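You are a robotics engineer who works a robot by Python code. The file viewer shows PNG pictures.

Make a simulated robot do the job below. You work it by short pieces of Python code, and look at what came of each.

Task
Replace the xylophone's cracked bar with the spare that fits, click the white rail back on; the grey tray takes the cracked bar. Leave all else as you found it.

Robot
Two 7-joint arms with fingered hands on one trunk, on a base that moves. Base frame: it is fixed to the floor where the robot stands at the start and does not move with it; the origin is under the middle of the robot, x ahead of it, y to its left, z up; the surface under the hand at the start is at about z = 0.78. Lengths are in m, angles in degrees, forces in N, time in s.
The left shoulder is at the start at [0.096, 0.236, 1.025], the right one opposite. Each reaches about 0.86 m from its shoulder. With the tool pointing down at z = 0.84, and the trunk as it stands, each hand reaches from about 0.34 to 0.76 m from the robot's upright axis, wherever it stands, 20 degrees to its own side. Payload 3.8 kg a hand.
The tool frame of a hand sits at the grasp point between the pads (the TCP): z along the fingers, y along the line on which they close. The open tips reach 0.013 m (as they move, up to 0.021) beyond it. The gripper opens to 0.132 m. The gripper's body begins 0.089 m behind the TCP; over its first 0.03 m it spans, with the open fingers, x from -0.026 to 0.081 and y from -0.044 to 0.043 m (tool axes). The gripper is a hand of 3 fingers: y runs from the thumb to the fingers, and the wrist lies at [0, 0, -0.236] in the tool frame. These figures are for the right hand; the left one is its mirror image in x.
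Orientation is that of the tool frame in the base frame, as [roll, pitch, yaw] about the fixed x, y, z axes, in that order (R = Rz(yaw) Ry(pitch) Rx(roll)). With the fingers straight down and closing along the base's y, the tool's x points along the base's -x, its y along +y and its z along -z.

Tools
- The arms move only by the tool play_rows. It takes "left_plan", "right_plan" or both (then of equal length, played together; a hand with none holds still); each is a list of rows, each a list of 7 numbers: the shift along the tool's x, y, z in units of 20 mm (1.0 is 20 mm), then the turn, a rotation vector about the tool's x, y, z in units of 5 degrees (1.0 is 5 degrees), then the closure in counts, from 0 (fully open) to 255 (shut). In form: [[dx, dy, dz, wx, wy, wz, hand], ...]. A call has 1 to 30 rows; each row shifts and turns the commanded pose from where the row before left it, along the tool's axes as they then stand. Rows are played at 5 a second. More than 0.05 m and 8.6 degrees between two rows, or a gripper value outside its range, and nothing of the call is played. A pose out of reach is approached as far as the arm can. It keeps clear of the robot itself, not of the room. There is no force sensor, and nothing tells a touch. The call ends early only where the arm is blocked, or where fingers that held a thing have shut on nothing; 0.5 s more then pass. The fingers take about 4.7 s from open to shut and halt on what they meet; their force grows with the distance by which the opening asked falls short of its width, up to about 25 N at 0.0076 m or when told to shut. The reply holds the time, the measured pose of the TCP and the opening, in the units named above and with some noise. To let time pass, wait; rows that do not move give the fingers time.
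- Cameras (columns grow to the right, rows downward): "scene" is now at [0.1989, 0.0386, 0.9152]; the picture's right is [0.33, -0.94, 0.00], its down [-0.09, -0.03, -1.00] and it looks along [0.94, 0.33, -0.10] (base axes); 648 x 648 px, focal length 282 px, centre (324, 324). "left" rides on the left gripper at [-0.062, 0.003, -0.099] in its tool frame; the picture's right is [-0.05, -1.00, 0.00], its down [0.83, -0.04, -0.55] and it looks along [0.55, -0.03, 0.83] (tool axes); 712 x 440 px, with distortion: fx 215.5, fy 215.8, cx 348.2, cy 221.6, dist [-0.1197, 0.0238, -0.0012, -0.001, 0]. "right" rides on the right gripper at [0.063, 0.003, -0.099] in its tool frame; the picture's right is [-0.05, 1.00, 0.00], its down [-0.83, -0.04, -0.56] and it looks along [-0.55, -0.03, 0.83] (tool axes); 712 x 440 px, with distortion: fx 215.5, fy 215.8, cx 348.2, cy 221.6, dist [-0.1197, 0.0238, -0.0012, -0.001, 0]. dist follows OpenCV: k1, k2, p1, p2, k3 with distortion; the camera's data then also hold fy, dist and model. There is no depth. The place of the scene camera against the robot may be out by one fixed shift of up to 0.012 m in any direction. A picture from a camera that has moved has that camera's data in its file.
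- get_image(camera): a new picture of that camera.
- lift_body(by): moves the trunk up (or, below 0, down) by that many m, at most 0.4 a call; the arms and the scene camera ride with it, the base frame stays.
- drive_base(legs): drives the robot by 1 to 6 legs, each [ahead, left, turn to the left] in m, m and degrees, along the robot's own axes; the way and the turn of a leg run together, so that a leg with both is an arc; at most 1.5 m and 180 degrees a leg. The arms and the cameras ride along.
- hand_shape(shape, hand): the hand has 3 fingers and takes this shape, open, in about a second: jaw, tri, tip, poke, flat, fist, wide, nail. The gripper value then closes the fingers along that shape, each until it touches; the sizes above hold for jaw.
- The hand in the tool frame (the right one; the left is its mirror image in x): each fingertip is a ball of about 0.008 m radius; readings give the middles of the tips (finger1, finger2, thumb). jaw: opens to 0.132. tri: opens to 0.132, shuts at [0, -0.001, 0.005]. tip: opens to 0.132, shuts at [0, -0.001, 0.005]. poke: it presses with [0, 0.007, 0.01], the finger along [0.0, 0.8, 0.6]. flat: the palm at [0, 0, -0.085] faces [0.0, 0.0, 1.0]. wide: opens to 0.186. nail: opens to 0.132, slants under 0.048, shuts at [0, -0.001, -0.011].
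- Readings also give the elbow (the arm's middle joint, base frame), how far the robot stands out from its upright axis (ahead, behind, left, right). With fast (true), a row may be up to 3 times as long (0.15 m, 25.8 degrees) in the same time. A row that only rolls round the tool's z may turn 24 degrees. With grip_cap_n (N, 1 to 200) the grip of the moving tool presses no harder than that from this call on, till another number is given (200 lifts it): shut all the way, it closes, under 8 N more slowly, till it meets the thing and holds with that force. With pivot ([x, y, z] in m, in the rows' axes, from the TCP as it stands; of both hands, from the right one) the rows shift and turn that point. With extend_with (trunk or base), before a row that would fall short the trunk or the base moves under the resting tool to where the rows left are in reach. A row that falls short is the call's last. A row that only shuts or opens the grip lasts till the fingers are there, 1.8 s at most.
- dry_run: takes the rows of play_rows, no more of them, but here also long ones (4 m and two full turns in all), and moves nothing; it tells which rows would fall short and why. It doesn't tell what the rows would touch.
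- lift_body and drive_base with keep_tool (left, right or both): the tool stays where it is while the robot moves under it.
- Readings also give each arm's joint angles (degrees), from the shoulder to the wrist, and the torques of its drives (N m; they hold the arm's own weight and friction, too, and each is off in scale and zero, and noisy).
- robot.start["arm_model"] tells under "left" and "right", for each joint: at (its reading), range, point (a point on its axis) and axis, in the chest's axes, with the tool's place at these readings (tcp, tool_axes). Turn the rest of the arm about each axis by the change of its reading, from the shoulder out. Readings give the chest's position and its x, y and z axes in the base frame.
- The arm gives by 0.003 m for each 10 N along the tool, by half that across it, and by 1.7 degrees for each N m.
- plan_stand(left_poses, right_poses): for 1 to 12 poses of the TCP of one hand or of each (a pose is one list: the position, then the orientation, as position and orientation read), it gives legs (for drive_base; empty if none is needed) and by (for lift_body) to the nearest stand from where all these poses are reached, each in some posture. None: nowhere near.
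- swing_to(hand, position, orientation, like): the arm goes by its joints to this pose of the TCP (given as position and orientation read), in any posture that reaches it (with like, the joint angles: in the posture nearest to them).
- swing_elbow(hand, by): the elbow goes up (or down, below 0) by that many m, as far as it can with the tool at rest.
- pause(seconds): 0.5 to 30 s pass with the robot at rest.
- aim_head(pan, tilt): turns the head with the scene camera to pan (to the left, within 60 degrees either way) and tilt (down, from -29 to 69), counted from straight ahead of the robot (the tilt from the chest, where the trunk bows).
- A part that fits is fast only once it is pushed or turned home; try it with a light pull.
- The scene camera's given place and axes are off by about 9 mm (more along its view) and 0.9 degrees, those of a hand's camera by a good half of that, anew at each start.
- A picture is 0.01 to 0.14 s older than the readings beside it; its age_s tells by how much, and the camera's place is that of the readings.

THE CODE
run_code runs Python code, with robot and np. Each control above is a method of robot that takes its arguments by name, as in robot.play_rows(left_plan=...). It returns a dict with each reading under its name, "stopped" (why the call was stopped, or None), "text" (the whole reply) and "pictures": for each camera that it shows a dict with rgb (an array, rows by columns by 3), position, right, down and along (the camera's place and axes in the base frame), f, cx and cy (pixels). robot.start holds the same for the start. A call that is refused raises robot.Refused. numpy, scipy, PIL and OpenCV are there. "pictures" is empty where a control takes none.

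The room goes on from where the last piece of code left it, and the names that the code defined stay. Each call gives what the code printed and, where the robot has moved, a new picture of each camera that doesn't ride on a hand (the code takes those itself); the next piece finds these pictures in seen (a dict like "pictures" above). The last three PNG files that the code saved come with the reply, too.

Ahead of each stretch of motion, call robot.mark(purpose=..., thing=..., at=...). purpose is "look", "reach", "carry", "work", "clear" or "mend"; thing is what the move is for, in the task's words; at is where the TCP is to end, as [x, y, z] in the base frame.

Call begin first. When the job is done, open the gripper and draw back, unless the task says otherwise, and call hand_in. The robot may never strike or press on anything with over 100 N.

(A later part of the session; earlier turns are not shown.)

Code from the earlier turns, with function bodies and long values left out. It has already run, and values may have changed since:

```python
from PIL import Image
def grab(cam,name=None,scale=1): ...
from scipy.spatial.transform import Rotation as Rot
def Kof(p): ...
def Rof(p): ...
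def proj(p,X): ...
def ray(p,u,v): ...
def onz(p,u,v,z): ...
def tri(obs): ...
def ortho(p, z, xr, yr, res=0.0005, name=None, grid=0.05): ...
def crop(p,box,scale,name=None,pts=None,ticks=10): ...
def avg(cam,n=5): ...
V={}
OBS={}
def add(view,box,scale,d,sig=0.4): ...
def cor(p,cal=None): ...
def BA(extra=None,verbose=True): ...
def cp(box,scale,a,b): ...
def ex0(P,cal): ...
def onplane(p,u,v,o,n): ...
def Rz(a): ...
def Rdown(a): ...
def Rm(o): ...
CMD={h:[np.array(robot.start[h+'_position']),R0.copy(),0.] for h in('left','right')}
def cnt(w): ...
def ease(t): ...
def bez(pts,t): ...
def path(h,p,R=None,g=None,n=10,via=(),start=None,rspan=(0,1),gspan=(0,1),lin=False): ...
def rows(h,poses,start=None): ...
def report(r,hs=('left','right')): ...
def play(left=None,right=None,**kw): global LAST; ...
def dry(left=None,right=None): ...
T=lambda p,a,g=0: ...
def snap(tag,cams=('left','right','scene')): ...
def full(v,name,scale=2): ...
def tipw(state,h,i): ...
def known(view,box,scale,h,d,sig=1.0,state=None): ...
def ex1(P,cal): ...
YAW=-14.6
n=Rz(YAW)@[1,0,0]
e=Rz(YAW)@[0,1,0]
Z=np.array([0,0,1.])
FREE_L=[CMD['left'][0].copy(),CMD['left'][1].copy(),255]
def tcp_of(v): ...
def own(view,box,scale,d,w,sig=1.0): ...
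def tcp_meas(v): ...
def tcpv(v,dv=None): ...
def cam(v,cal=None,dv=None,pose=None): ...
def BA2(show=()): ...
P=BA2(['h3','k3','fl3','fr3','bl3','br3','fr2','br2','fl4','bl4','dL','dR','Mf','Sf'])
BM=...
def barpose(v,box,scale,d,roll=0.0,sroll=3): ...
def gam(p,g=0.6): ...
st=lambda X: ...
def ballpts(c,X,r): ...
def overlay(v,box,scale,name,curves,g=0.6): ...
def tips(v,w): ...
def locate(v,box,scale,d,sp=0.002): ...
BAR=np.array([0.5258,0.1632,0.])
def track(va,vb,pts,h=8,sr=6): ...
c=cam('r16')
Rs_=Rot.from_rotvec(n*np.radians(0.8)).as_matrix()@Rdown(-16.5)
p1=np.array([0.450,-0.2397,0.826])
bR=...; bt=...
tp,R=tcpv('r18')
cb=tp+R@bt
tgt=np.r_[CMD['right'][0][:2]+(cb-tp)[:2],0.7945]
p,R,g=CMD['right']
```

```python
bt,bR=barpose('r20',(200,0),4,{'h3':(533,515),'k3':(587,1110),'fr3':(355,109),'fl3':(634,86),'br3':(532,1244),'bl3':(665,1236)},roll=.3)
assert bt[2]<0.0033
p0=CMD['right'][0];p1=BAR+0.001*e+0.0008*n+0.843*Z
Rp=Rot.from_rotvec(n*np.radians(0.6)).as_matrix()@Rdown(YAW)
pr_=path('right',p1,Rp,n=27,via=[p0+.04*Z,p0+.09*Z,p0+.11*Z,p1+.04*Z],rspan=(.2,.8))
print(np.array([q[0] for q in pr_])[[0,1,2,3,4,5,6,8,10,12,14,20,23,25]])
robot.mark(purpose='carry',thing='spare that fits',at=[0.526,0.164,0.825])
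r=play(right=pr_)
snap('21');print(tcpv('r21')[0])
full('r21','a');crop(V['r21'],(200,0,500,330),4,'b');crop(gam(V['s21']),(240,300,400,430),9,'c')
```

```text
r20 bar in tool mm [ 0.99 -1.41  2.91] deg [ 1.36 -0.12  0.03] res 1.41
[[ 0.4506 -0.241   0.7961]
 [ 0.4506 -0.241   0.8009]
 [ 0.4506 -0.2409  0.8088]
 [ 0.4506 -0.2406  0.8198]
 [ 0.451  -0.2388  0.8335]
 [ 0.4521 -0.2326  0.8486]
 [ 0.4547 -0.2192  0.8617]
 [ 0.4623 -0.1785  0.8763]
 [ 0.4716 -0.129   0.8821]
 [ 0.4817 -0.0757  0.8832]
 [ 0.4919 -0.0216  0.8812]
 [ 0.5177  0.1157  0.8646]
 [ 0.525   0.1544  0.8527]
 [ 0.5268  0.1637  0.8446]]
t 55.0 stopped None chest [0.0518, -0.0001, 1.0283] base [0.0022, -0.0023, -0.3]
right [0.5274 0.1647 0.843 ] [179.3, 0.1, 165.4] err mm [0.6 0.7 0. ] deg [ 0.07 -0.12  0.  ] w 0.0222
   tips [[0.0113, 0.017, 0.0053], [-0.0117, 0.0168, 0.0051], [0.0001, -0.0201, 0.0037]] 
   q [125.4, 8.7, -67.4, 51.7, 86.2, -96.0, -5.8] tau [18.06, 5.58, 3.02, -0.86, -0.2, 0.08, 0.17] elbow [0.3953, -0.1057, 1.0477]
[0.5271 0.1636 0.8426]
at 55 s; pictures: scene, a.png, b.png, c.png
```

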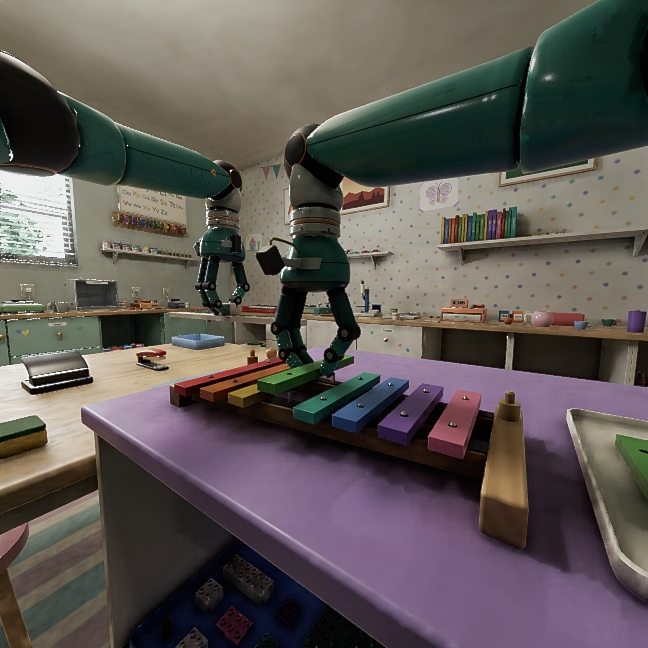

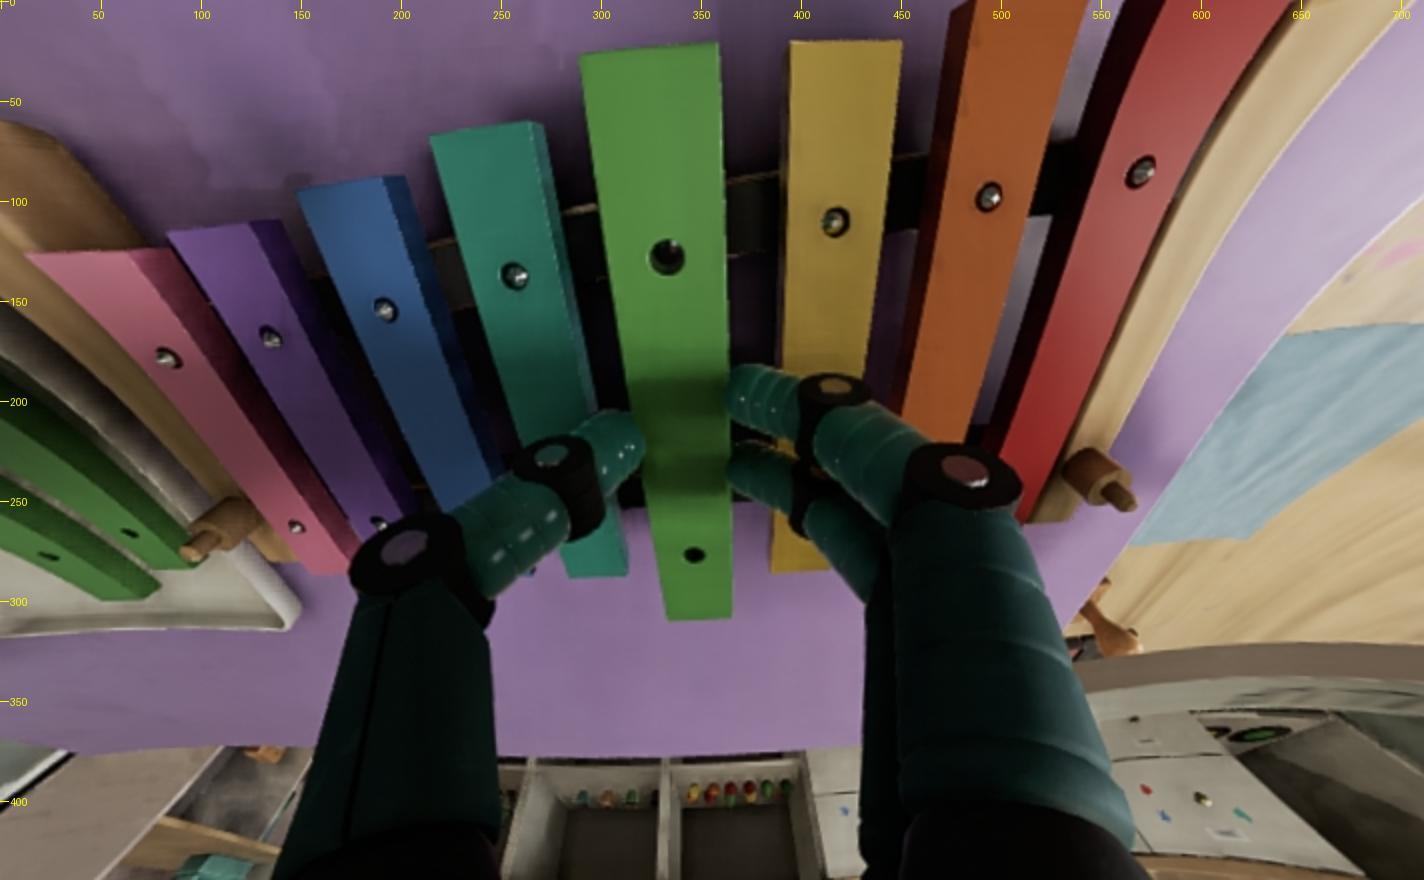

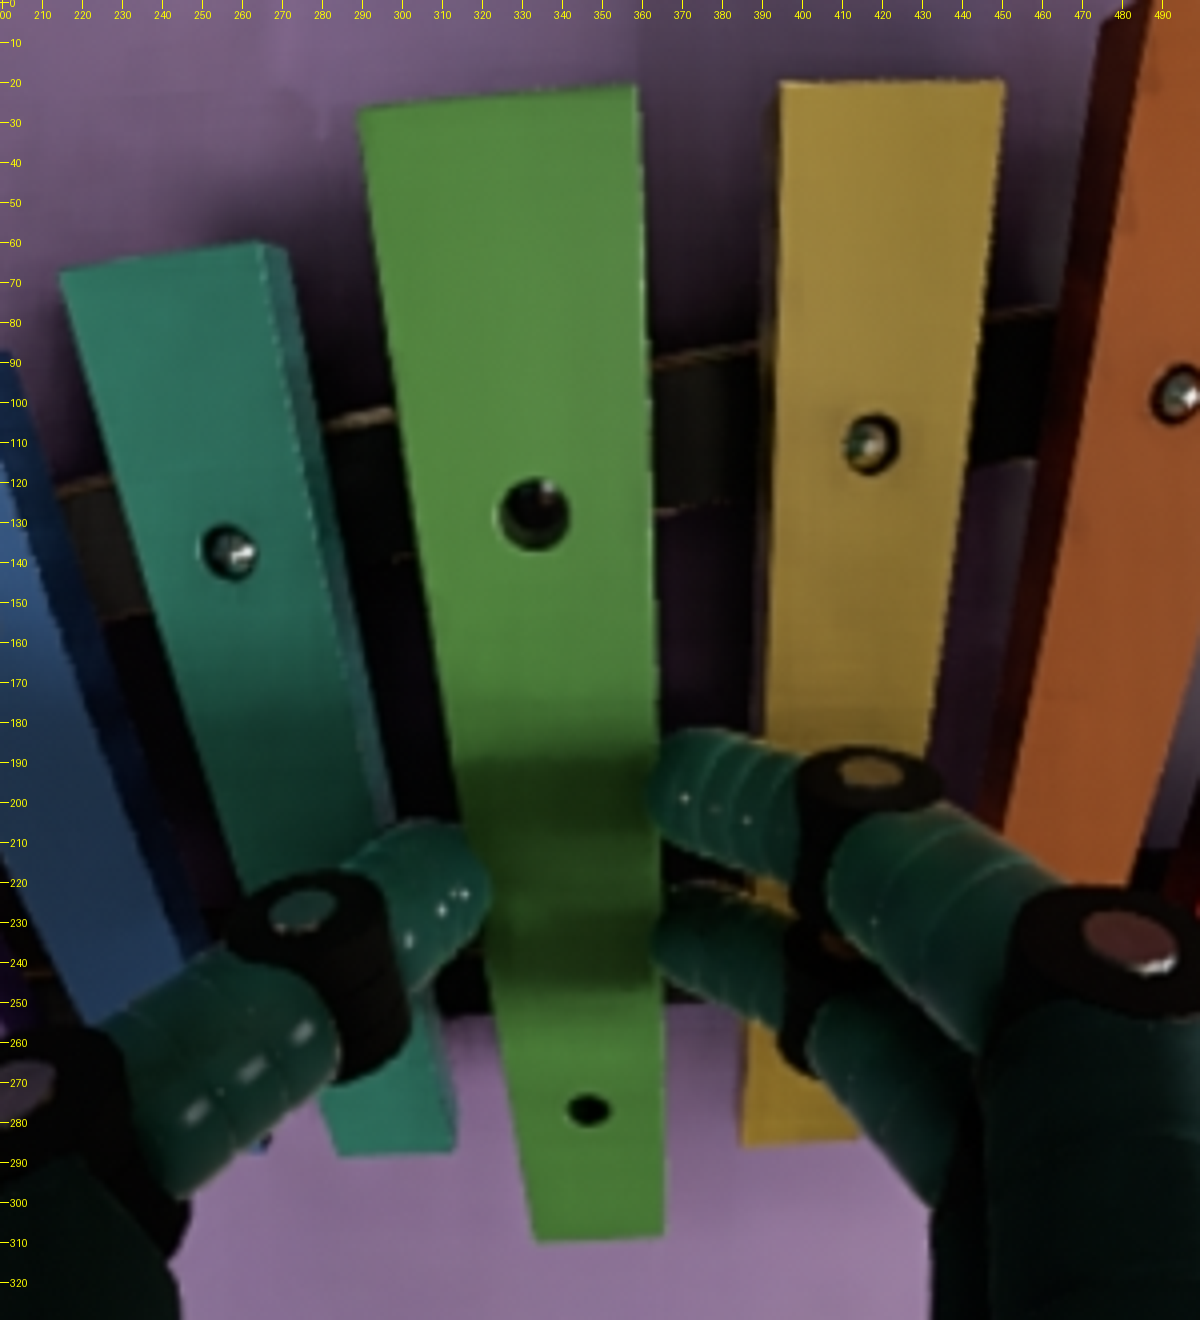

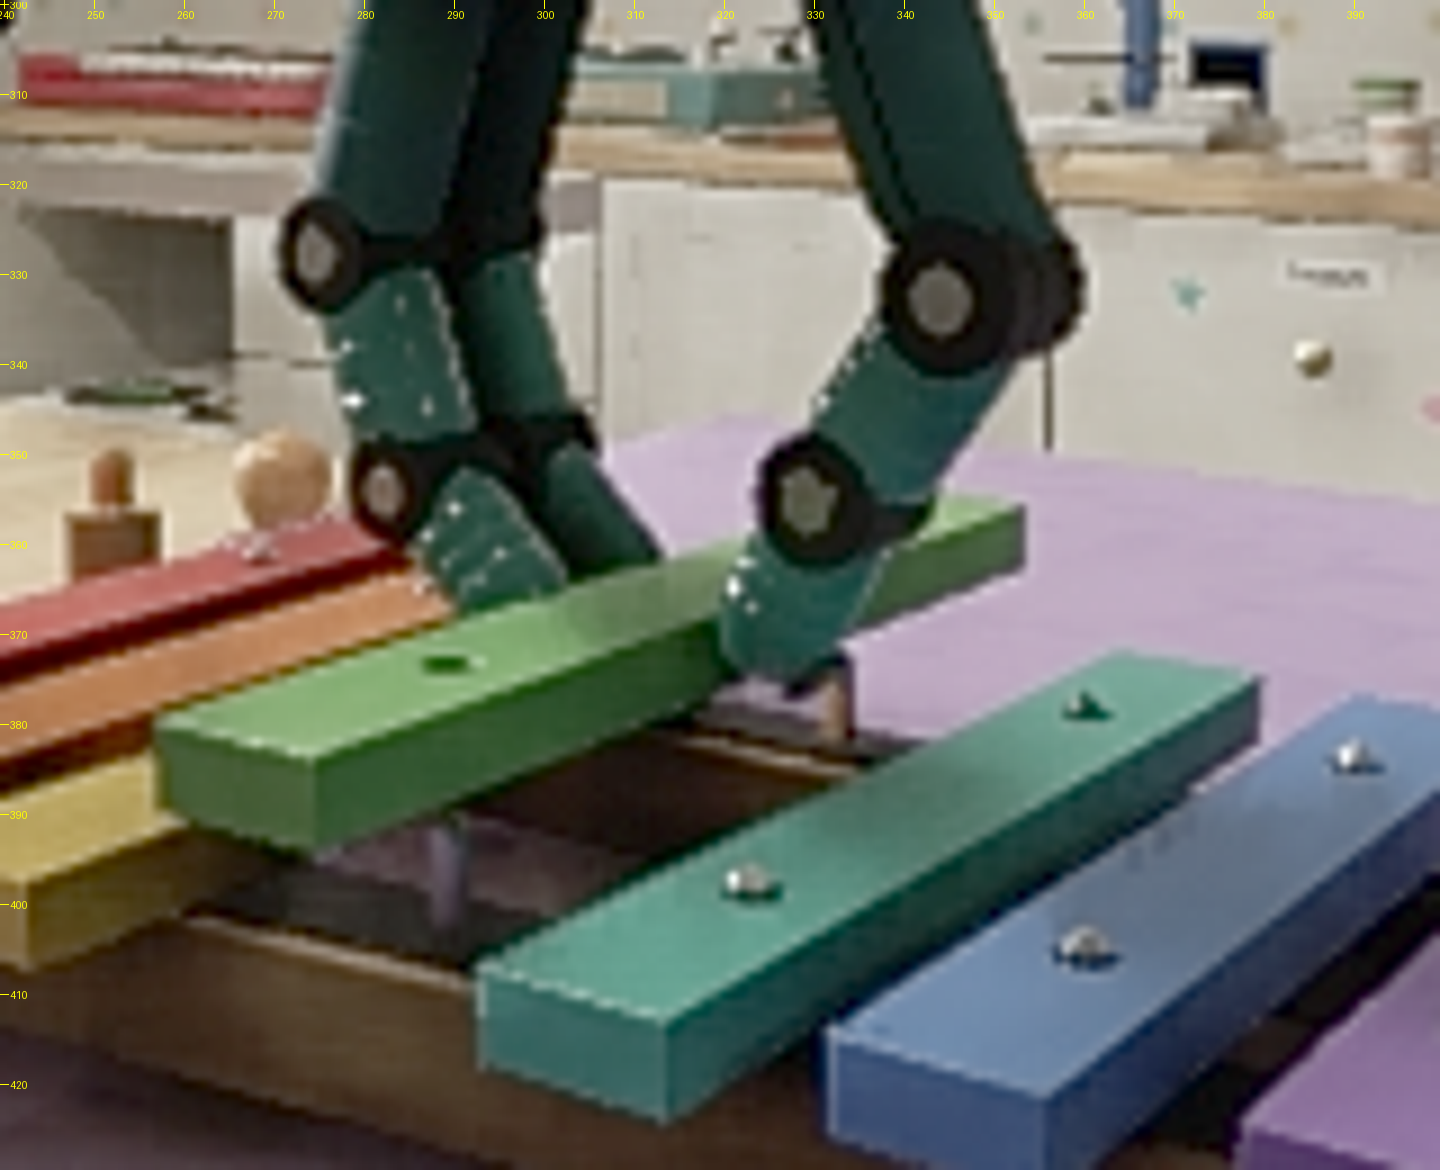

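```python
tp,R=locate('r21',(0,0),2,{'h7':(169,357),'h5':(386,309),'h1':(988,197),'h0':(1140,172),'k7':(296,526),'fr5':(295,191),'fr7':(24,255)})
bt,bR=barpose('r21',(200,0),4,{'h3':(535,514),'k3':(589,1110),'fr3':(356,110),'fl3':(638,85),'br3':(535,1243),'bl3':(665,1235)},roll=.3)
for k in('h3','k3'):
    X=tp+R@(bt+bR@np.array(BM[k]));print(k,st(X-P[k])*1e3)
c=cam('r21',pose=(tp,R))
for k,q in {'h2':(872,444),'h4':(228,552),'fr2':(780,81),'br2':(742,1148),'bl4':(453,1152),'fl4':(263,240)}.items():print(k,st(onz(c,*cp((200,0),4,*q),.8196)-P[k])*1e3)
```

```text
r21 tcp [0.5273 0.164  0.8436] shift mm [0.14 0.42 0.98] deg [ 0.05 -0.04  0.01] res 1.9
r21 bar in tool mm [ 0.96 -1.14  2.9 ] deg [ 1.12  0.04 -0.  ] res 1.76
h3 [ 0.633  -0.0145 20.4967]
k3 [ 0.5801  0.0105 19.5493]
h2 [ 0.1886  1.2017 -0.6057]
h4 [ 0.0952 -1.169  -0.5723]
fr2 [-0.1881  1.0798 -0.0977]
br2 [0.4654 1.3564 0.0988]
bl4 [-0.0036 -1.4622 -0.    ]
fl4 [ 0.1628 -0.5732  0.1955]
at 55 s; pictures: none, as the robot has not moved
```

```python
p=CMD['right'][0]-0.0006*n
r=play(right=path('right',np.r_[p[:2],0.8255],n=6,via=[p-0.003*Z]))
snap('22',('right','scene'));print(tcpv('r22')[0])
crop(gam(V['r22']),(200,0,500,330),4,'b');crop(gam(V['s22']),(240,300,400,430),9,'c')
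```

```text
t 56.3 stopped None chest [0.0493, -0.0016, 1.0271] base [0.0022, -0.0023, -0.3]
right [0.5252 0.1621 0.8254] [179.3, 0.1, 165.4] err mm [-1.  -2.  -0.1] deg [ 0.07 -0.12  0.  ] w 0.0222
   tips [[0.0113, 0.017, 0.0053], [-0.0117, 0.0168, 0.0051], [0.0001, -0.0201, 0.0037]] 
   q [124.5, 9.2, -69.9, 53.1, 87.2, -93.7, -5.0] tau [18.01, 5.03, 3.19, -0.64, -0.02, 0.01, 0.15] elbow [0.3978, -0.1092, 1.0413]
[0.5255 0.1625 0.8253]
at 56 s; pictures: scene, b.png, c.png
```

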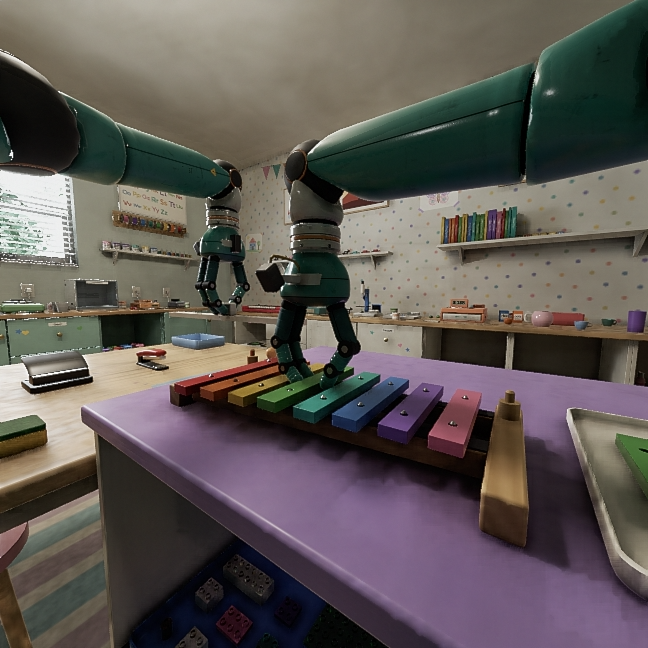

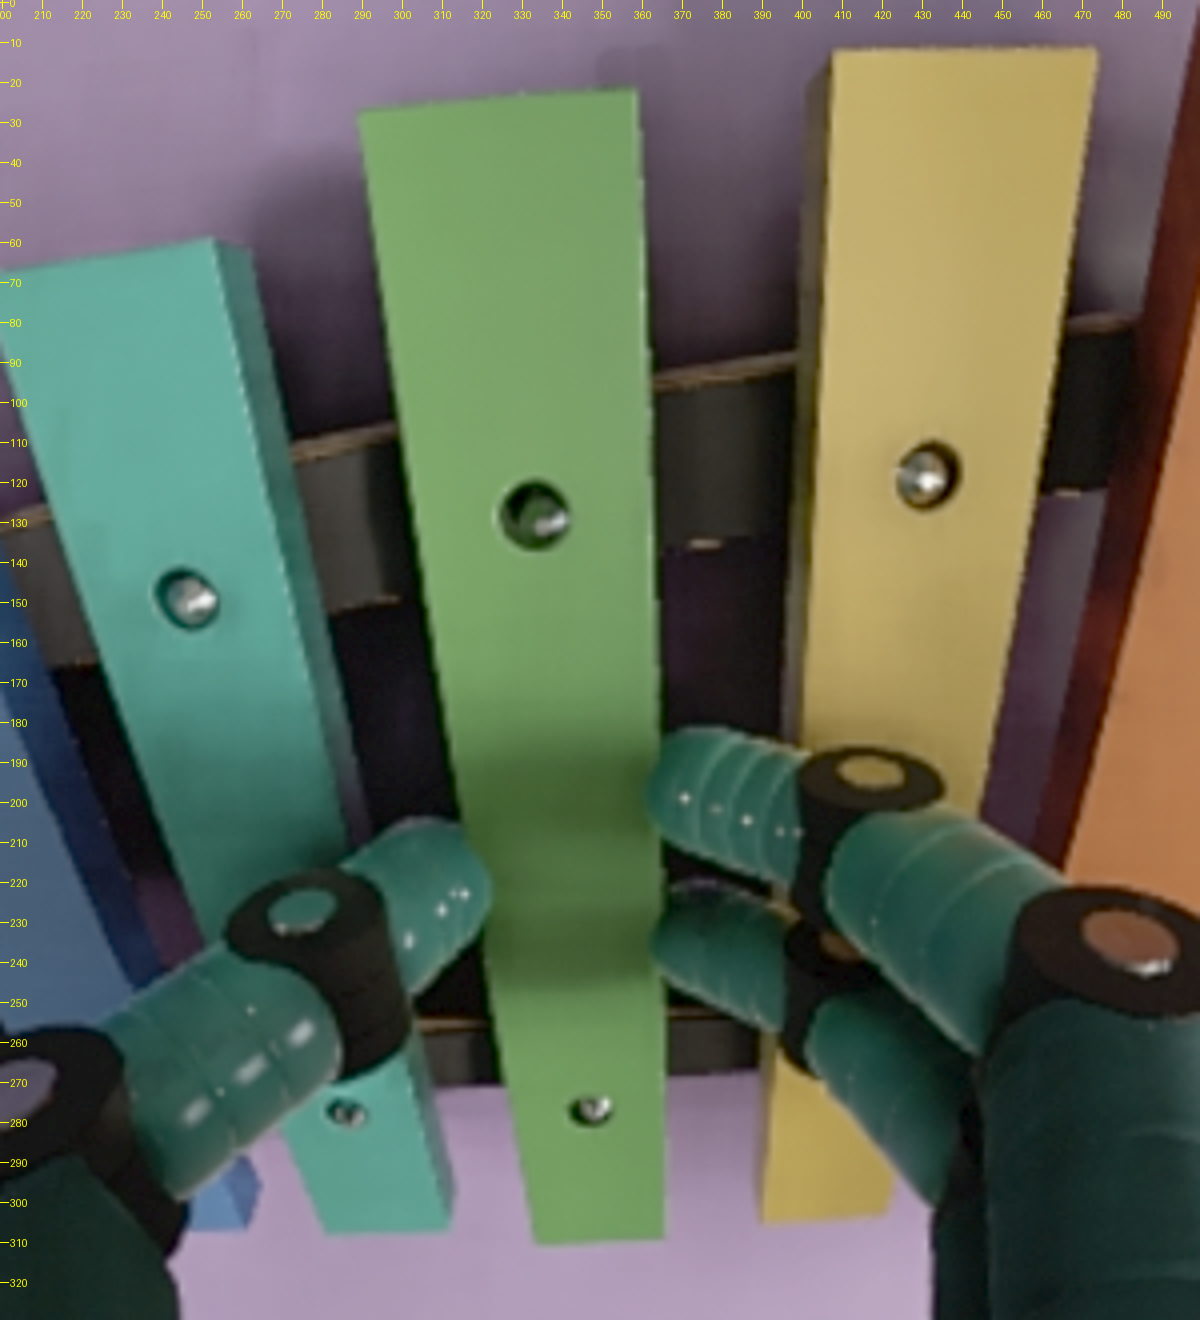

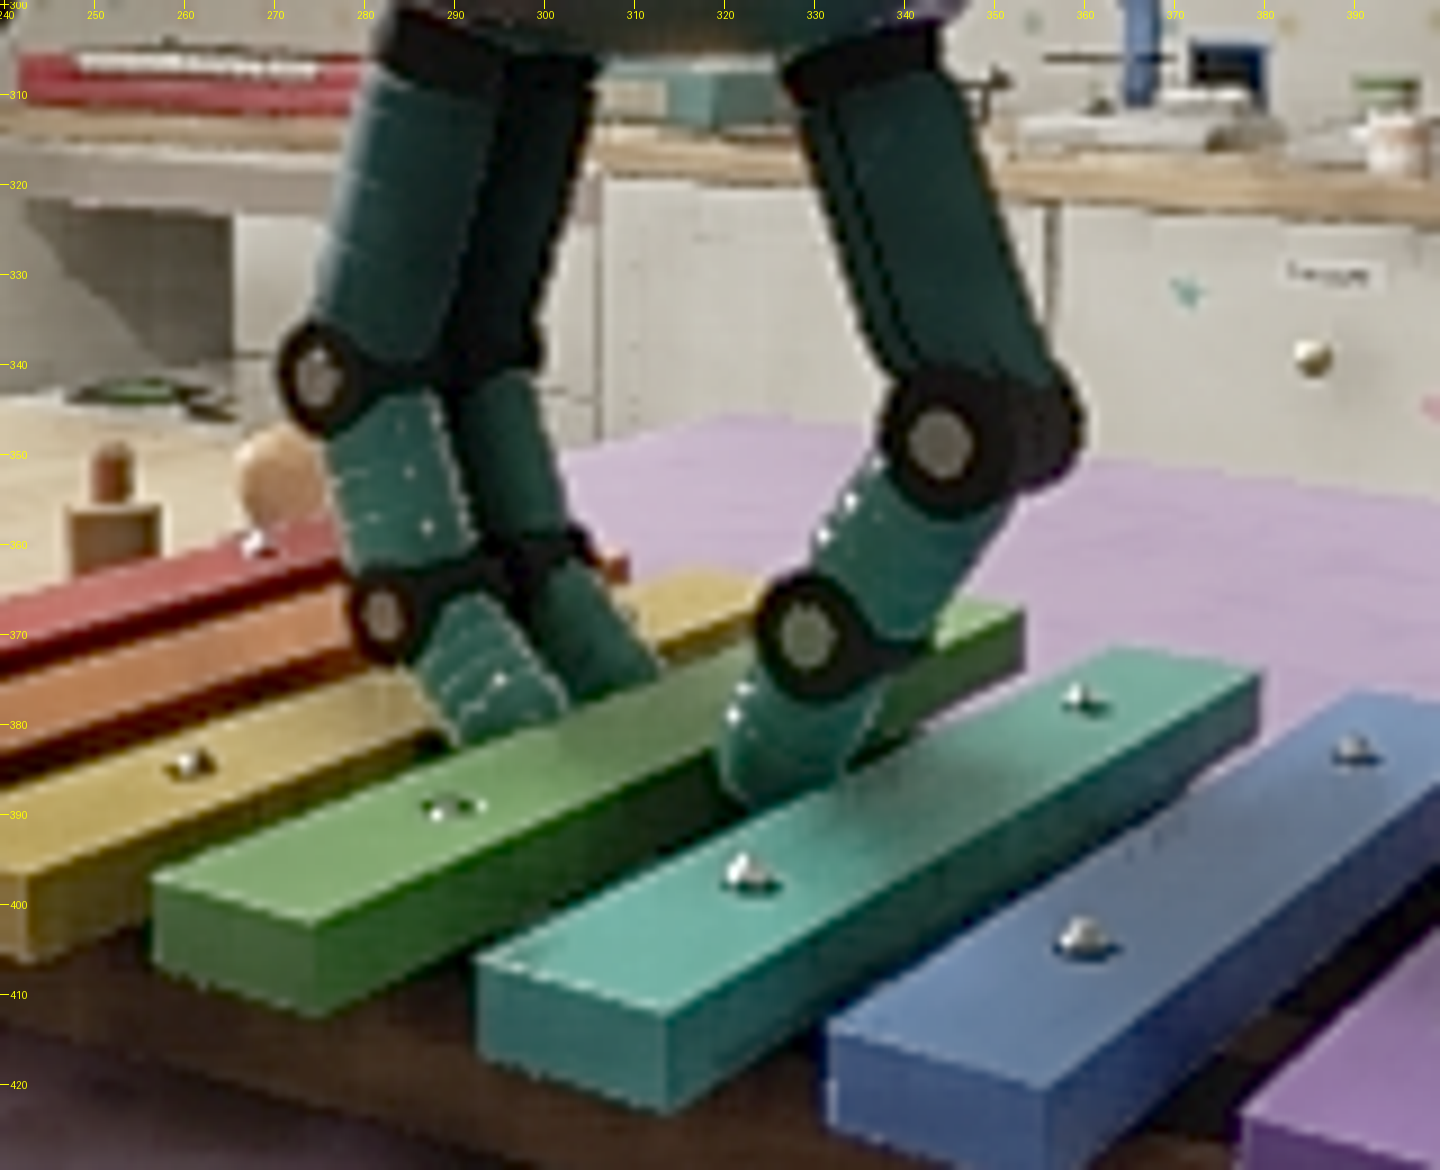

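```python
MID=np.array([0.565,0.13,0.])
WAIT=MID-0.18*e-0.03*n+0.895*Z
robot.mark(purpose='clear',thing='spare that fits',at=WAIT.round(3).tolist())
p,R,g=CMD['right']
r=play(right=[[p+0.001*Z,R,cnt(.0275)],[p+0.0015*Z,R,cnt(.0275)]])
snap('23',('right',))
crop(gam(V['r23']),(200,0,500,330),4,'b')
print(track('r22','r23',[(333,128),(347,277)]))
```

```text
t 57.2 stopped None chest [0.0492, -0.0016, 1.0272] base [0.0022, -0.0023, -0.3]
right [0.5258 0.1638 0.826 ] [179.3, 0.1, 165.4] err mm [-0.4 -0.3 -1. ] deg [ 0.07 -0.12  0.  ] w 0.0258
   tips [[0.0124, 0.0202, 0.0052], [-0.012, 0.0191, 0.0047], [0.0004, -0.0218, 0.004]] 
   q [124.7, 9.1, -69.8, 52.9, 87.3, -93.9, -5.1] tau [18.73, 4.66, 3.23, -0.89, -0.13, -0.12, 0.08] elbow [0.3979, -0.1066, 1.0414]
[[ 1.75  -1.875  0.71 ]
 [ 0.875 -6.     0.37 ]]
at 57 s; pictures: scene, b.png
```

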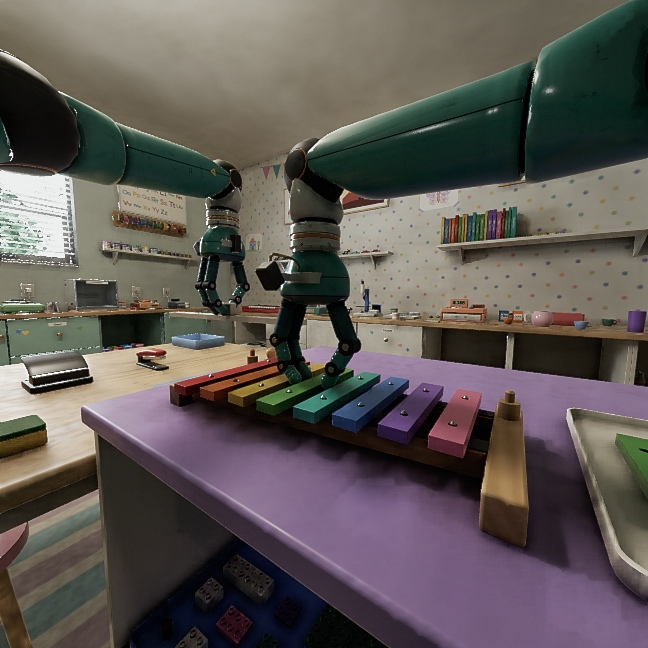

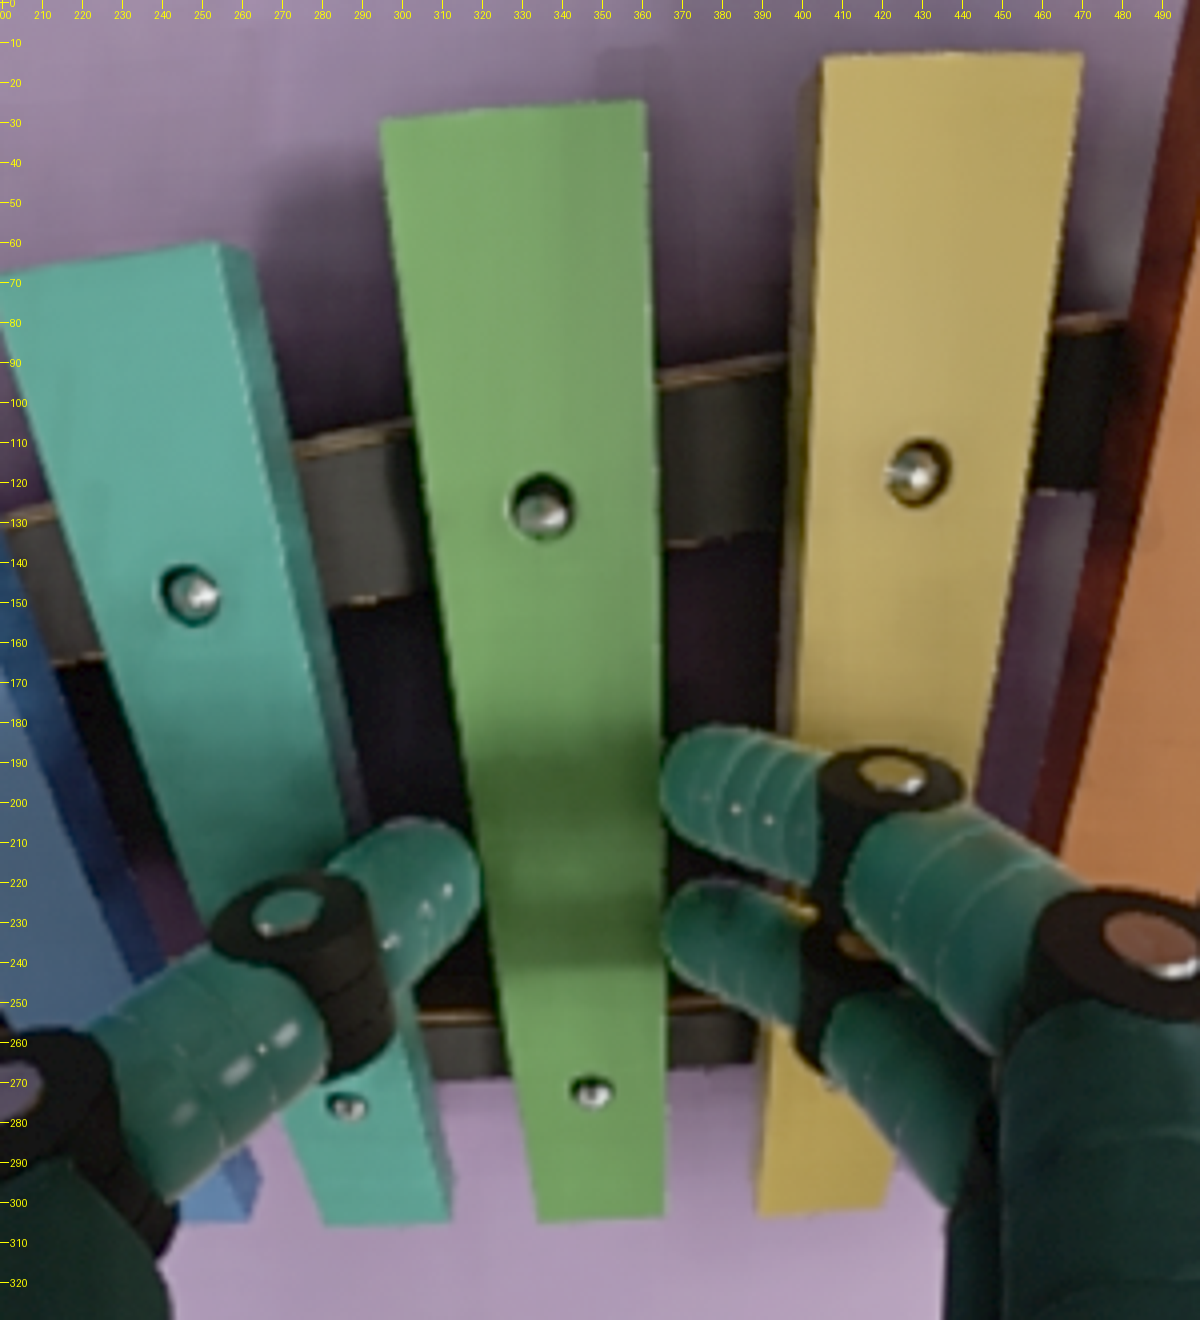

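```python
q0=CMD['right'][0]
pr_=path('right',WAIT,Rdown(YAW),n=14,via=[q0+.03*Z,q0+.06*Z])
p1=FREE_L[0]+0.009*Z
pl_=[list(CMD['left'])]*4+path('left',p1,n=15,via=[p1+0.03*n+0.03*Z,p1+0.02*Z])
pr_+=[pr_[-1]]*(len(pl_)-len(pr_))
t=robot.dry_run(left_plan=rows('left',pl_),right_plan=rows('right',pr_))['text'];print(t)
if t.startswith('every'):
    robot.mark(purpose='carry',thing='white rail',at=[0.565,0.130,0.849])
    r=play(pl_,pr_,grip_cap_n=200)
    snap('24');print(tcpv('l24')[0])
    print(track('l7','l24',[(357,115),(364,15),(349,255),(349,295),(343,339),(355,172)]))
    full('l24','a');full('r24','b');crop(V['s24'],(160,300,540,560),4,'c',ticks=20)
```

```text
every row is in reach
left fingertips at the last pose, as now bent (base frame): [[0.555, 0.147, 0.864], [0.549, 0.124, 0.865], [0.577, 0.129, 0.866]]
right fingertips at the last pose, as now bent (base frame): [[0.483, -0.014, 0.89], [0.506, -0.021, 0.89], [0.484, -0.058, 0.891]]
t 61.3 stopped None chest [0.0502, 0.0001, 1.0287] base [0.0022, -0.0023, -0.3]
left [0.5661 0.1322 0.8681] [179.9, -0.1, -104.6] err mm [ 0.4  2.  -0.1] deg [-0.07  0.12 -0.1 ] w 0.0099
   tips [[-0.0116, 0.0132, 0.0059], [0.0122, 0.0122, 0.006], [0.0008, -0.0123, 0.0041]] 
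   q [117.5, 56.8, -70.0, 89.0, -84.0, 96.0, 44.7] tau [15.85, 5.7, 7.98, -0.55, 0.02, 0.11, -0.19] elbow [0.3883, 0.3701, 1.0713]
right [ 0.4899 -0.0363  0.8965] [179.8, 0.2, 165.4] err mm [-0.7  0.3  1.5] deg [ 0.14 -0.24  0.  ] w 0.0294
   tips [[0.0117, 0.0222, 0.0047], [-0.0119, 0.0207, 0.0061], [0.0001, -0.0228, 0.0044]] 
   q [120.0, 47.1, -64.5, 98.8, 97.5, -100.5, 4.2] tau [16.67, 4.53, 4.31, -1.5, -0.12, -0.03, 0.13] elbow [0.4099, -0.3191, 1.0758]
[0.5655 0.1325 0.8688]
[[ 0.     0.     1.   ]
 [-0.5    0.25   0.99 ]
 [ 0.125  0.125  0.97 ]
 [ 0.25   0.5    0.97 ]
 [ 0.625  0.625  0.53 ]
 [ 0.125  0.125  0.98 ]]
at 61 s; pictures: scene, a.png, b.png, c.png
```

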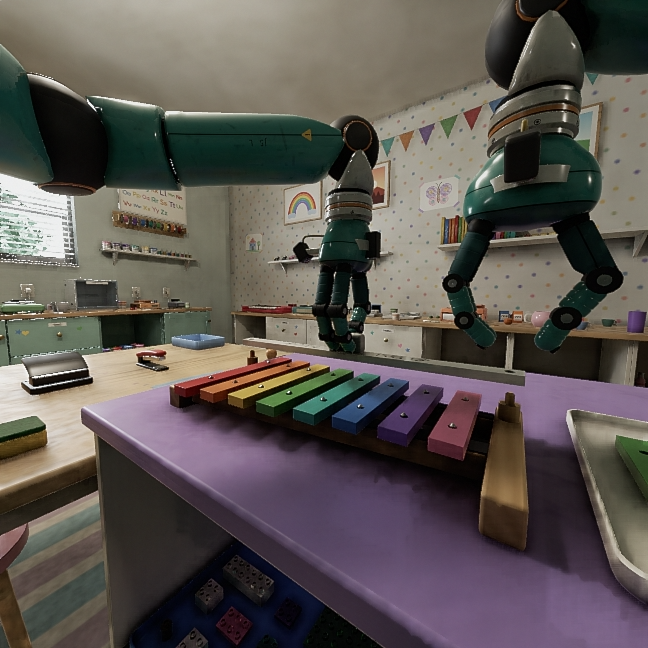

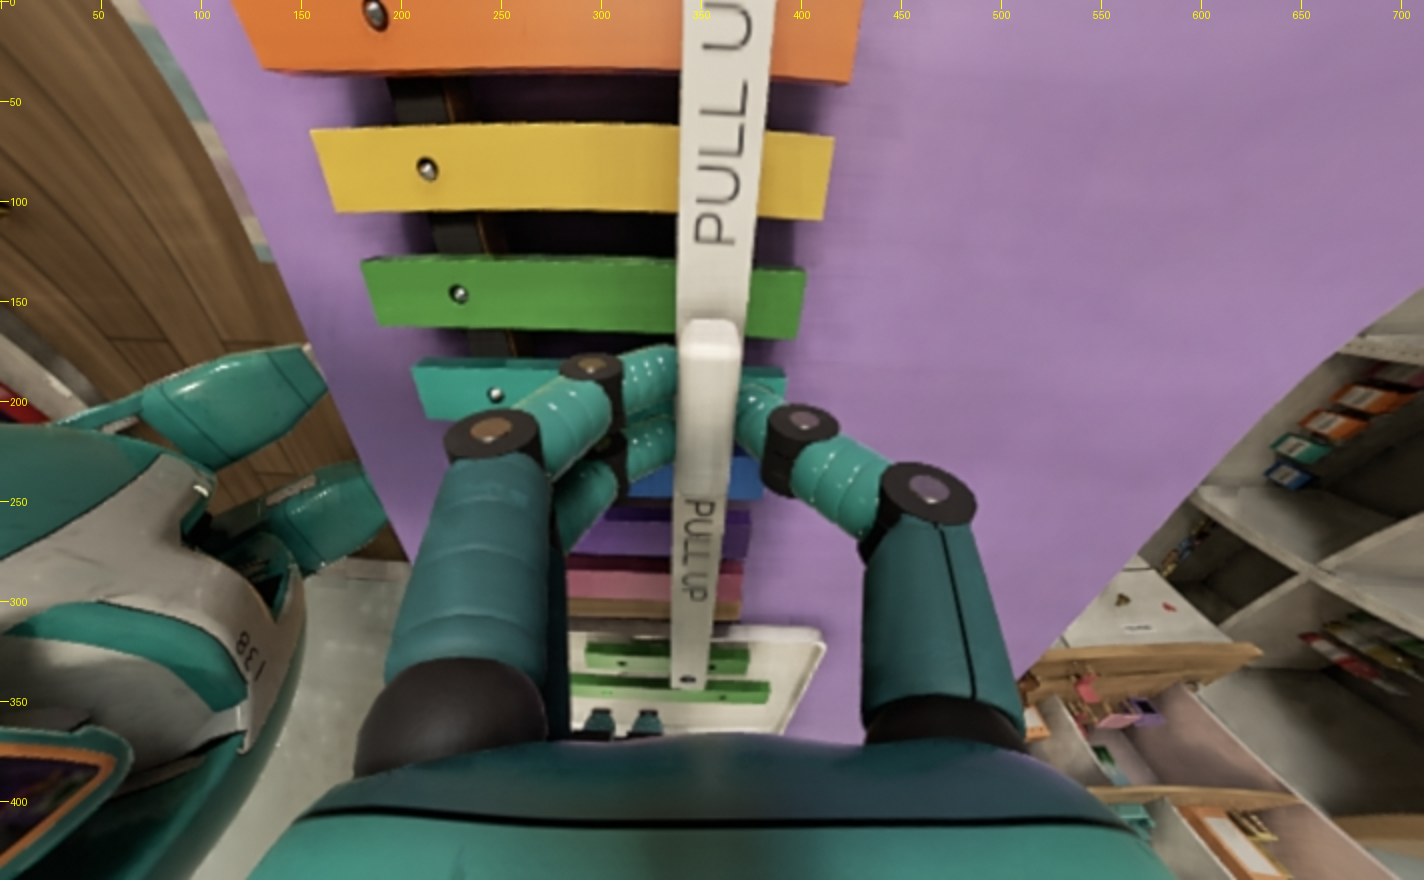

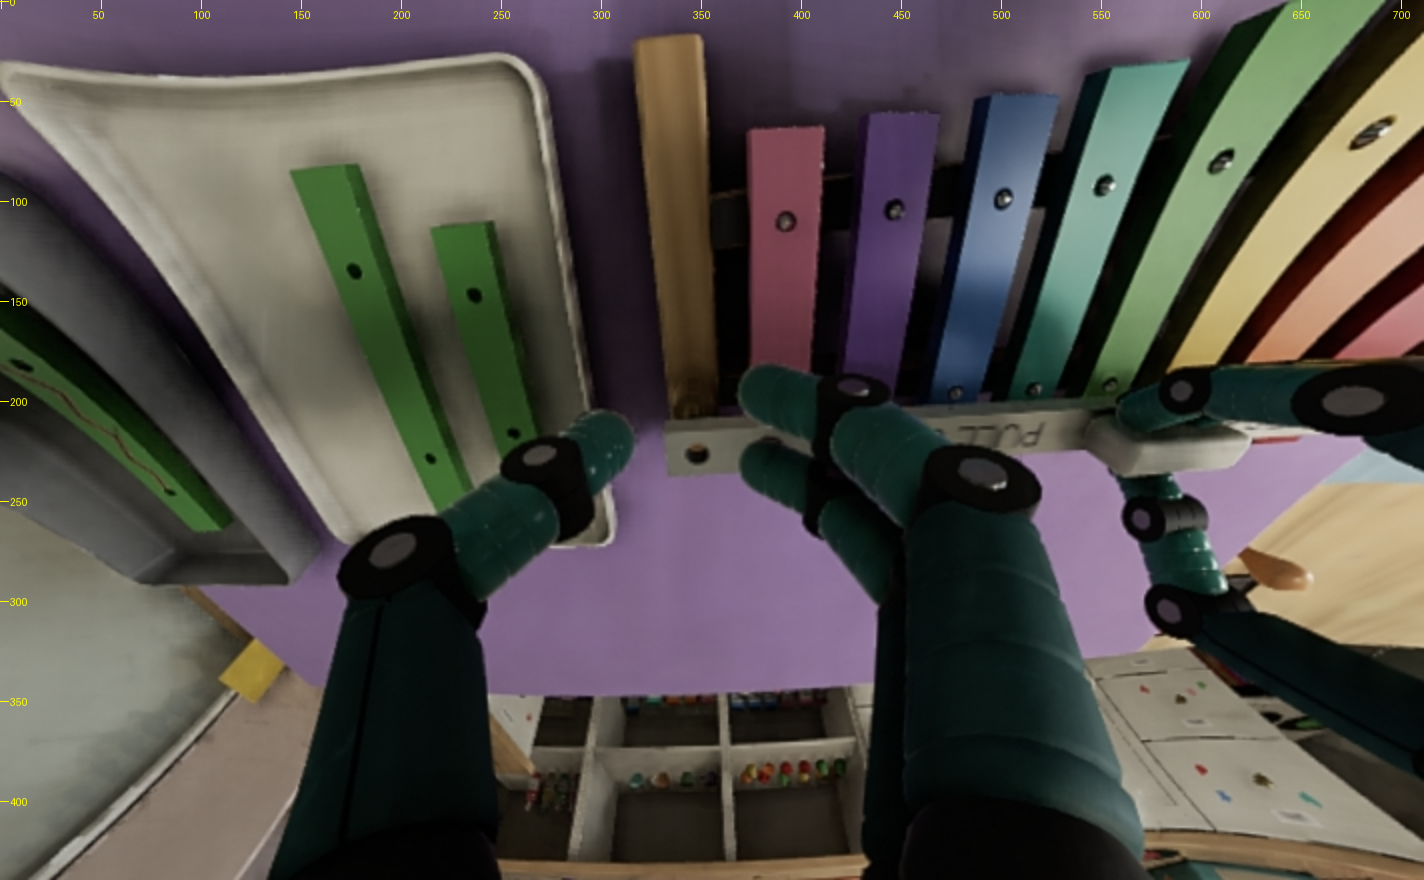

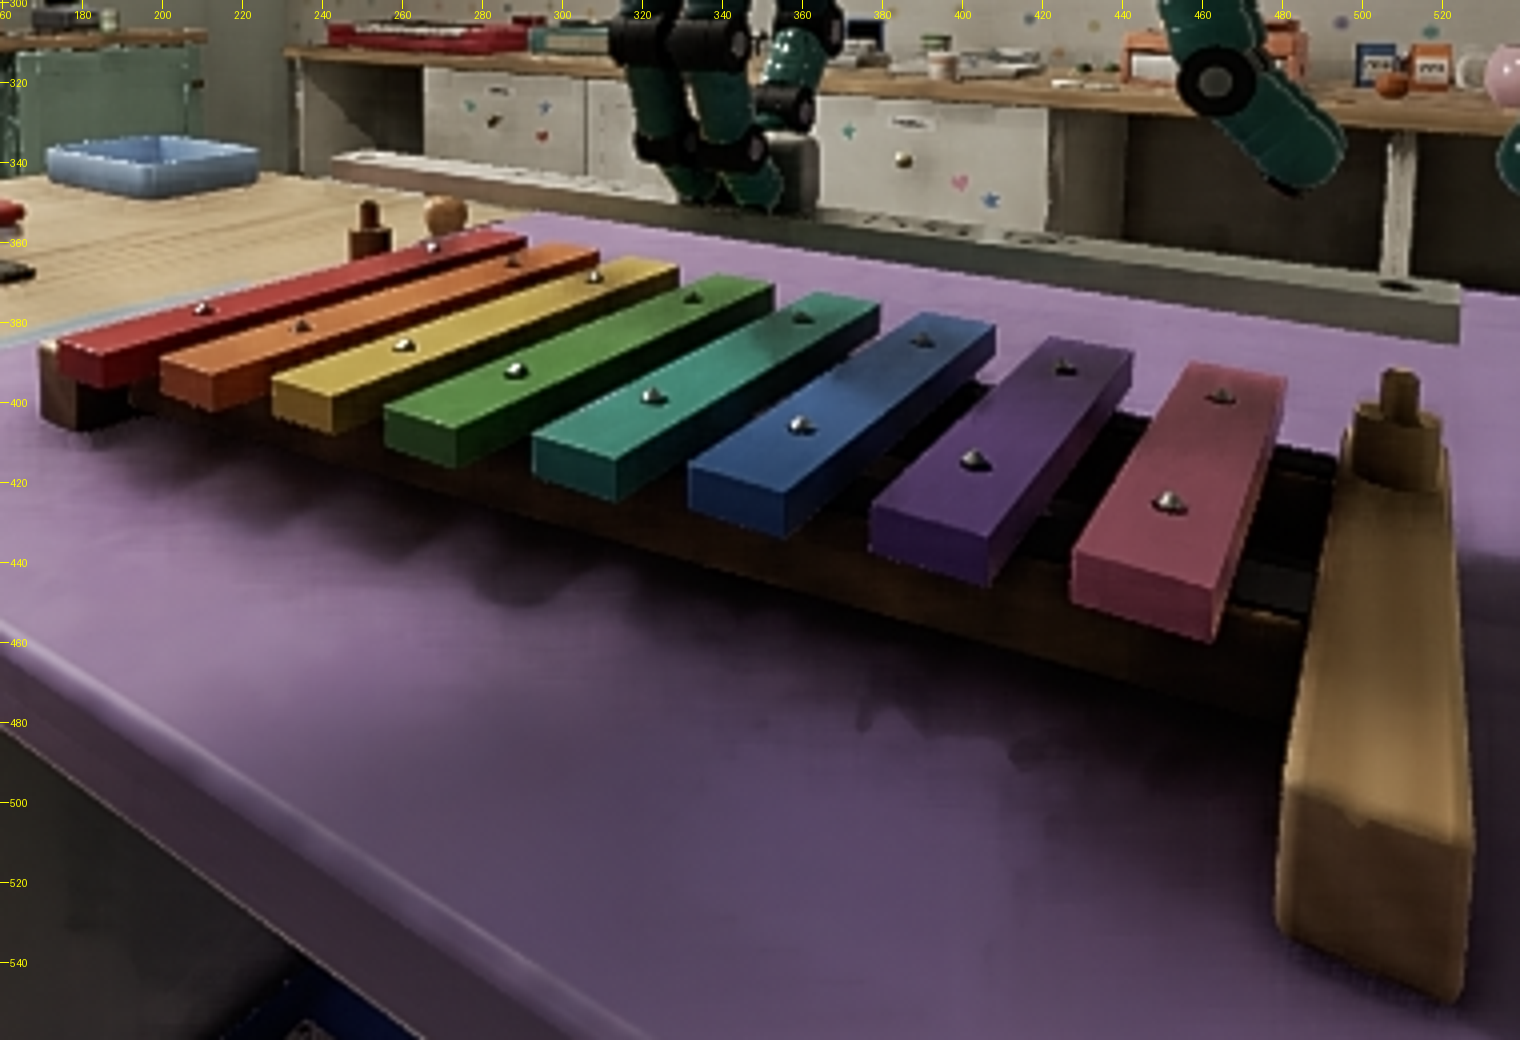

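```python
crop(gam(V['r24']),(300,170,400,250),12,'a',ticks=5)
I=Image.new('RGB',(1500,800))
I.paste(crop(gam(V['s24']),(230,325,280,375),14,ticks=5),(0,0));I.paste(crop(gam(V['s24']),(480,360,535,415),14,ticks=5),(720,0));I.save('b.png')
I=Image.new('RGB',(1560,900))
for i,v in enumerate(('l6','l7','l24')): I.paste(crop(V[v],(70,0,460,72),4,ticks=20),(0,300*i))
I.save('c.png')
print(track('l6','l24',[(357,115),(364,15),(349,255),(349,295),(355,172)]))
```

```text
[[ 0.5    0.25   0.99 ]
 [ 0.375  0.375  0.98 ]
 [ 0.25   0.375  0.95 ]
 [ 0.375  0.75   0.96 ]
 [-0.875  0.625  0.97 ]]
at 61 s; pictures: a.png, b.png, c.png
```

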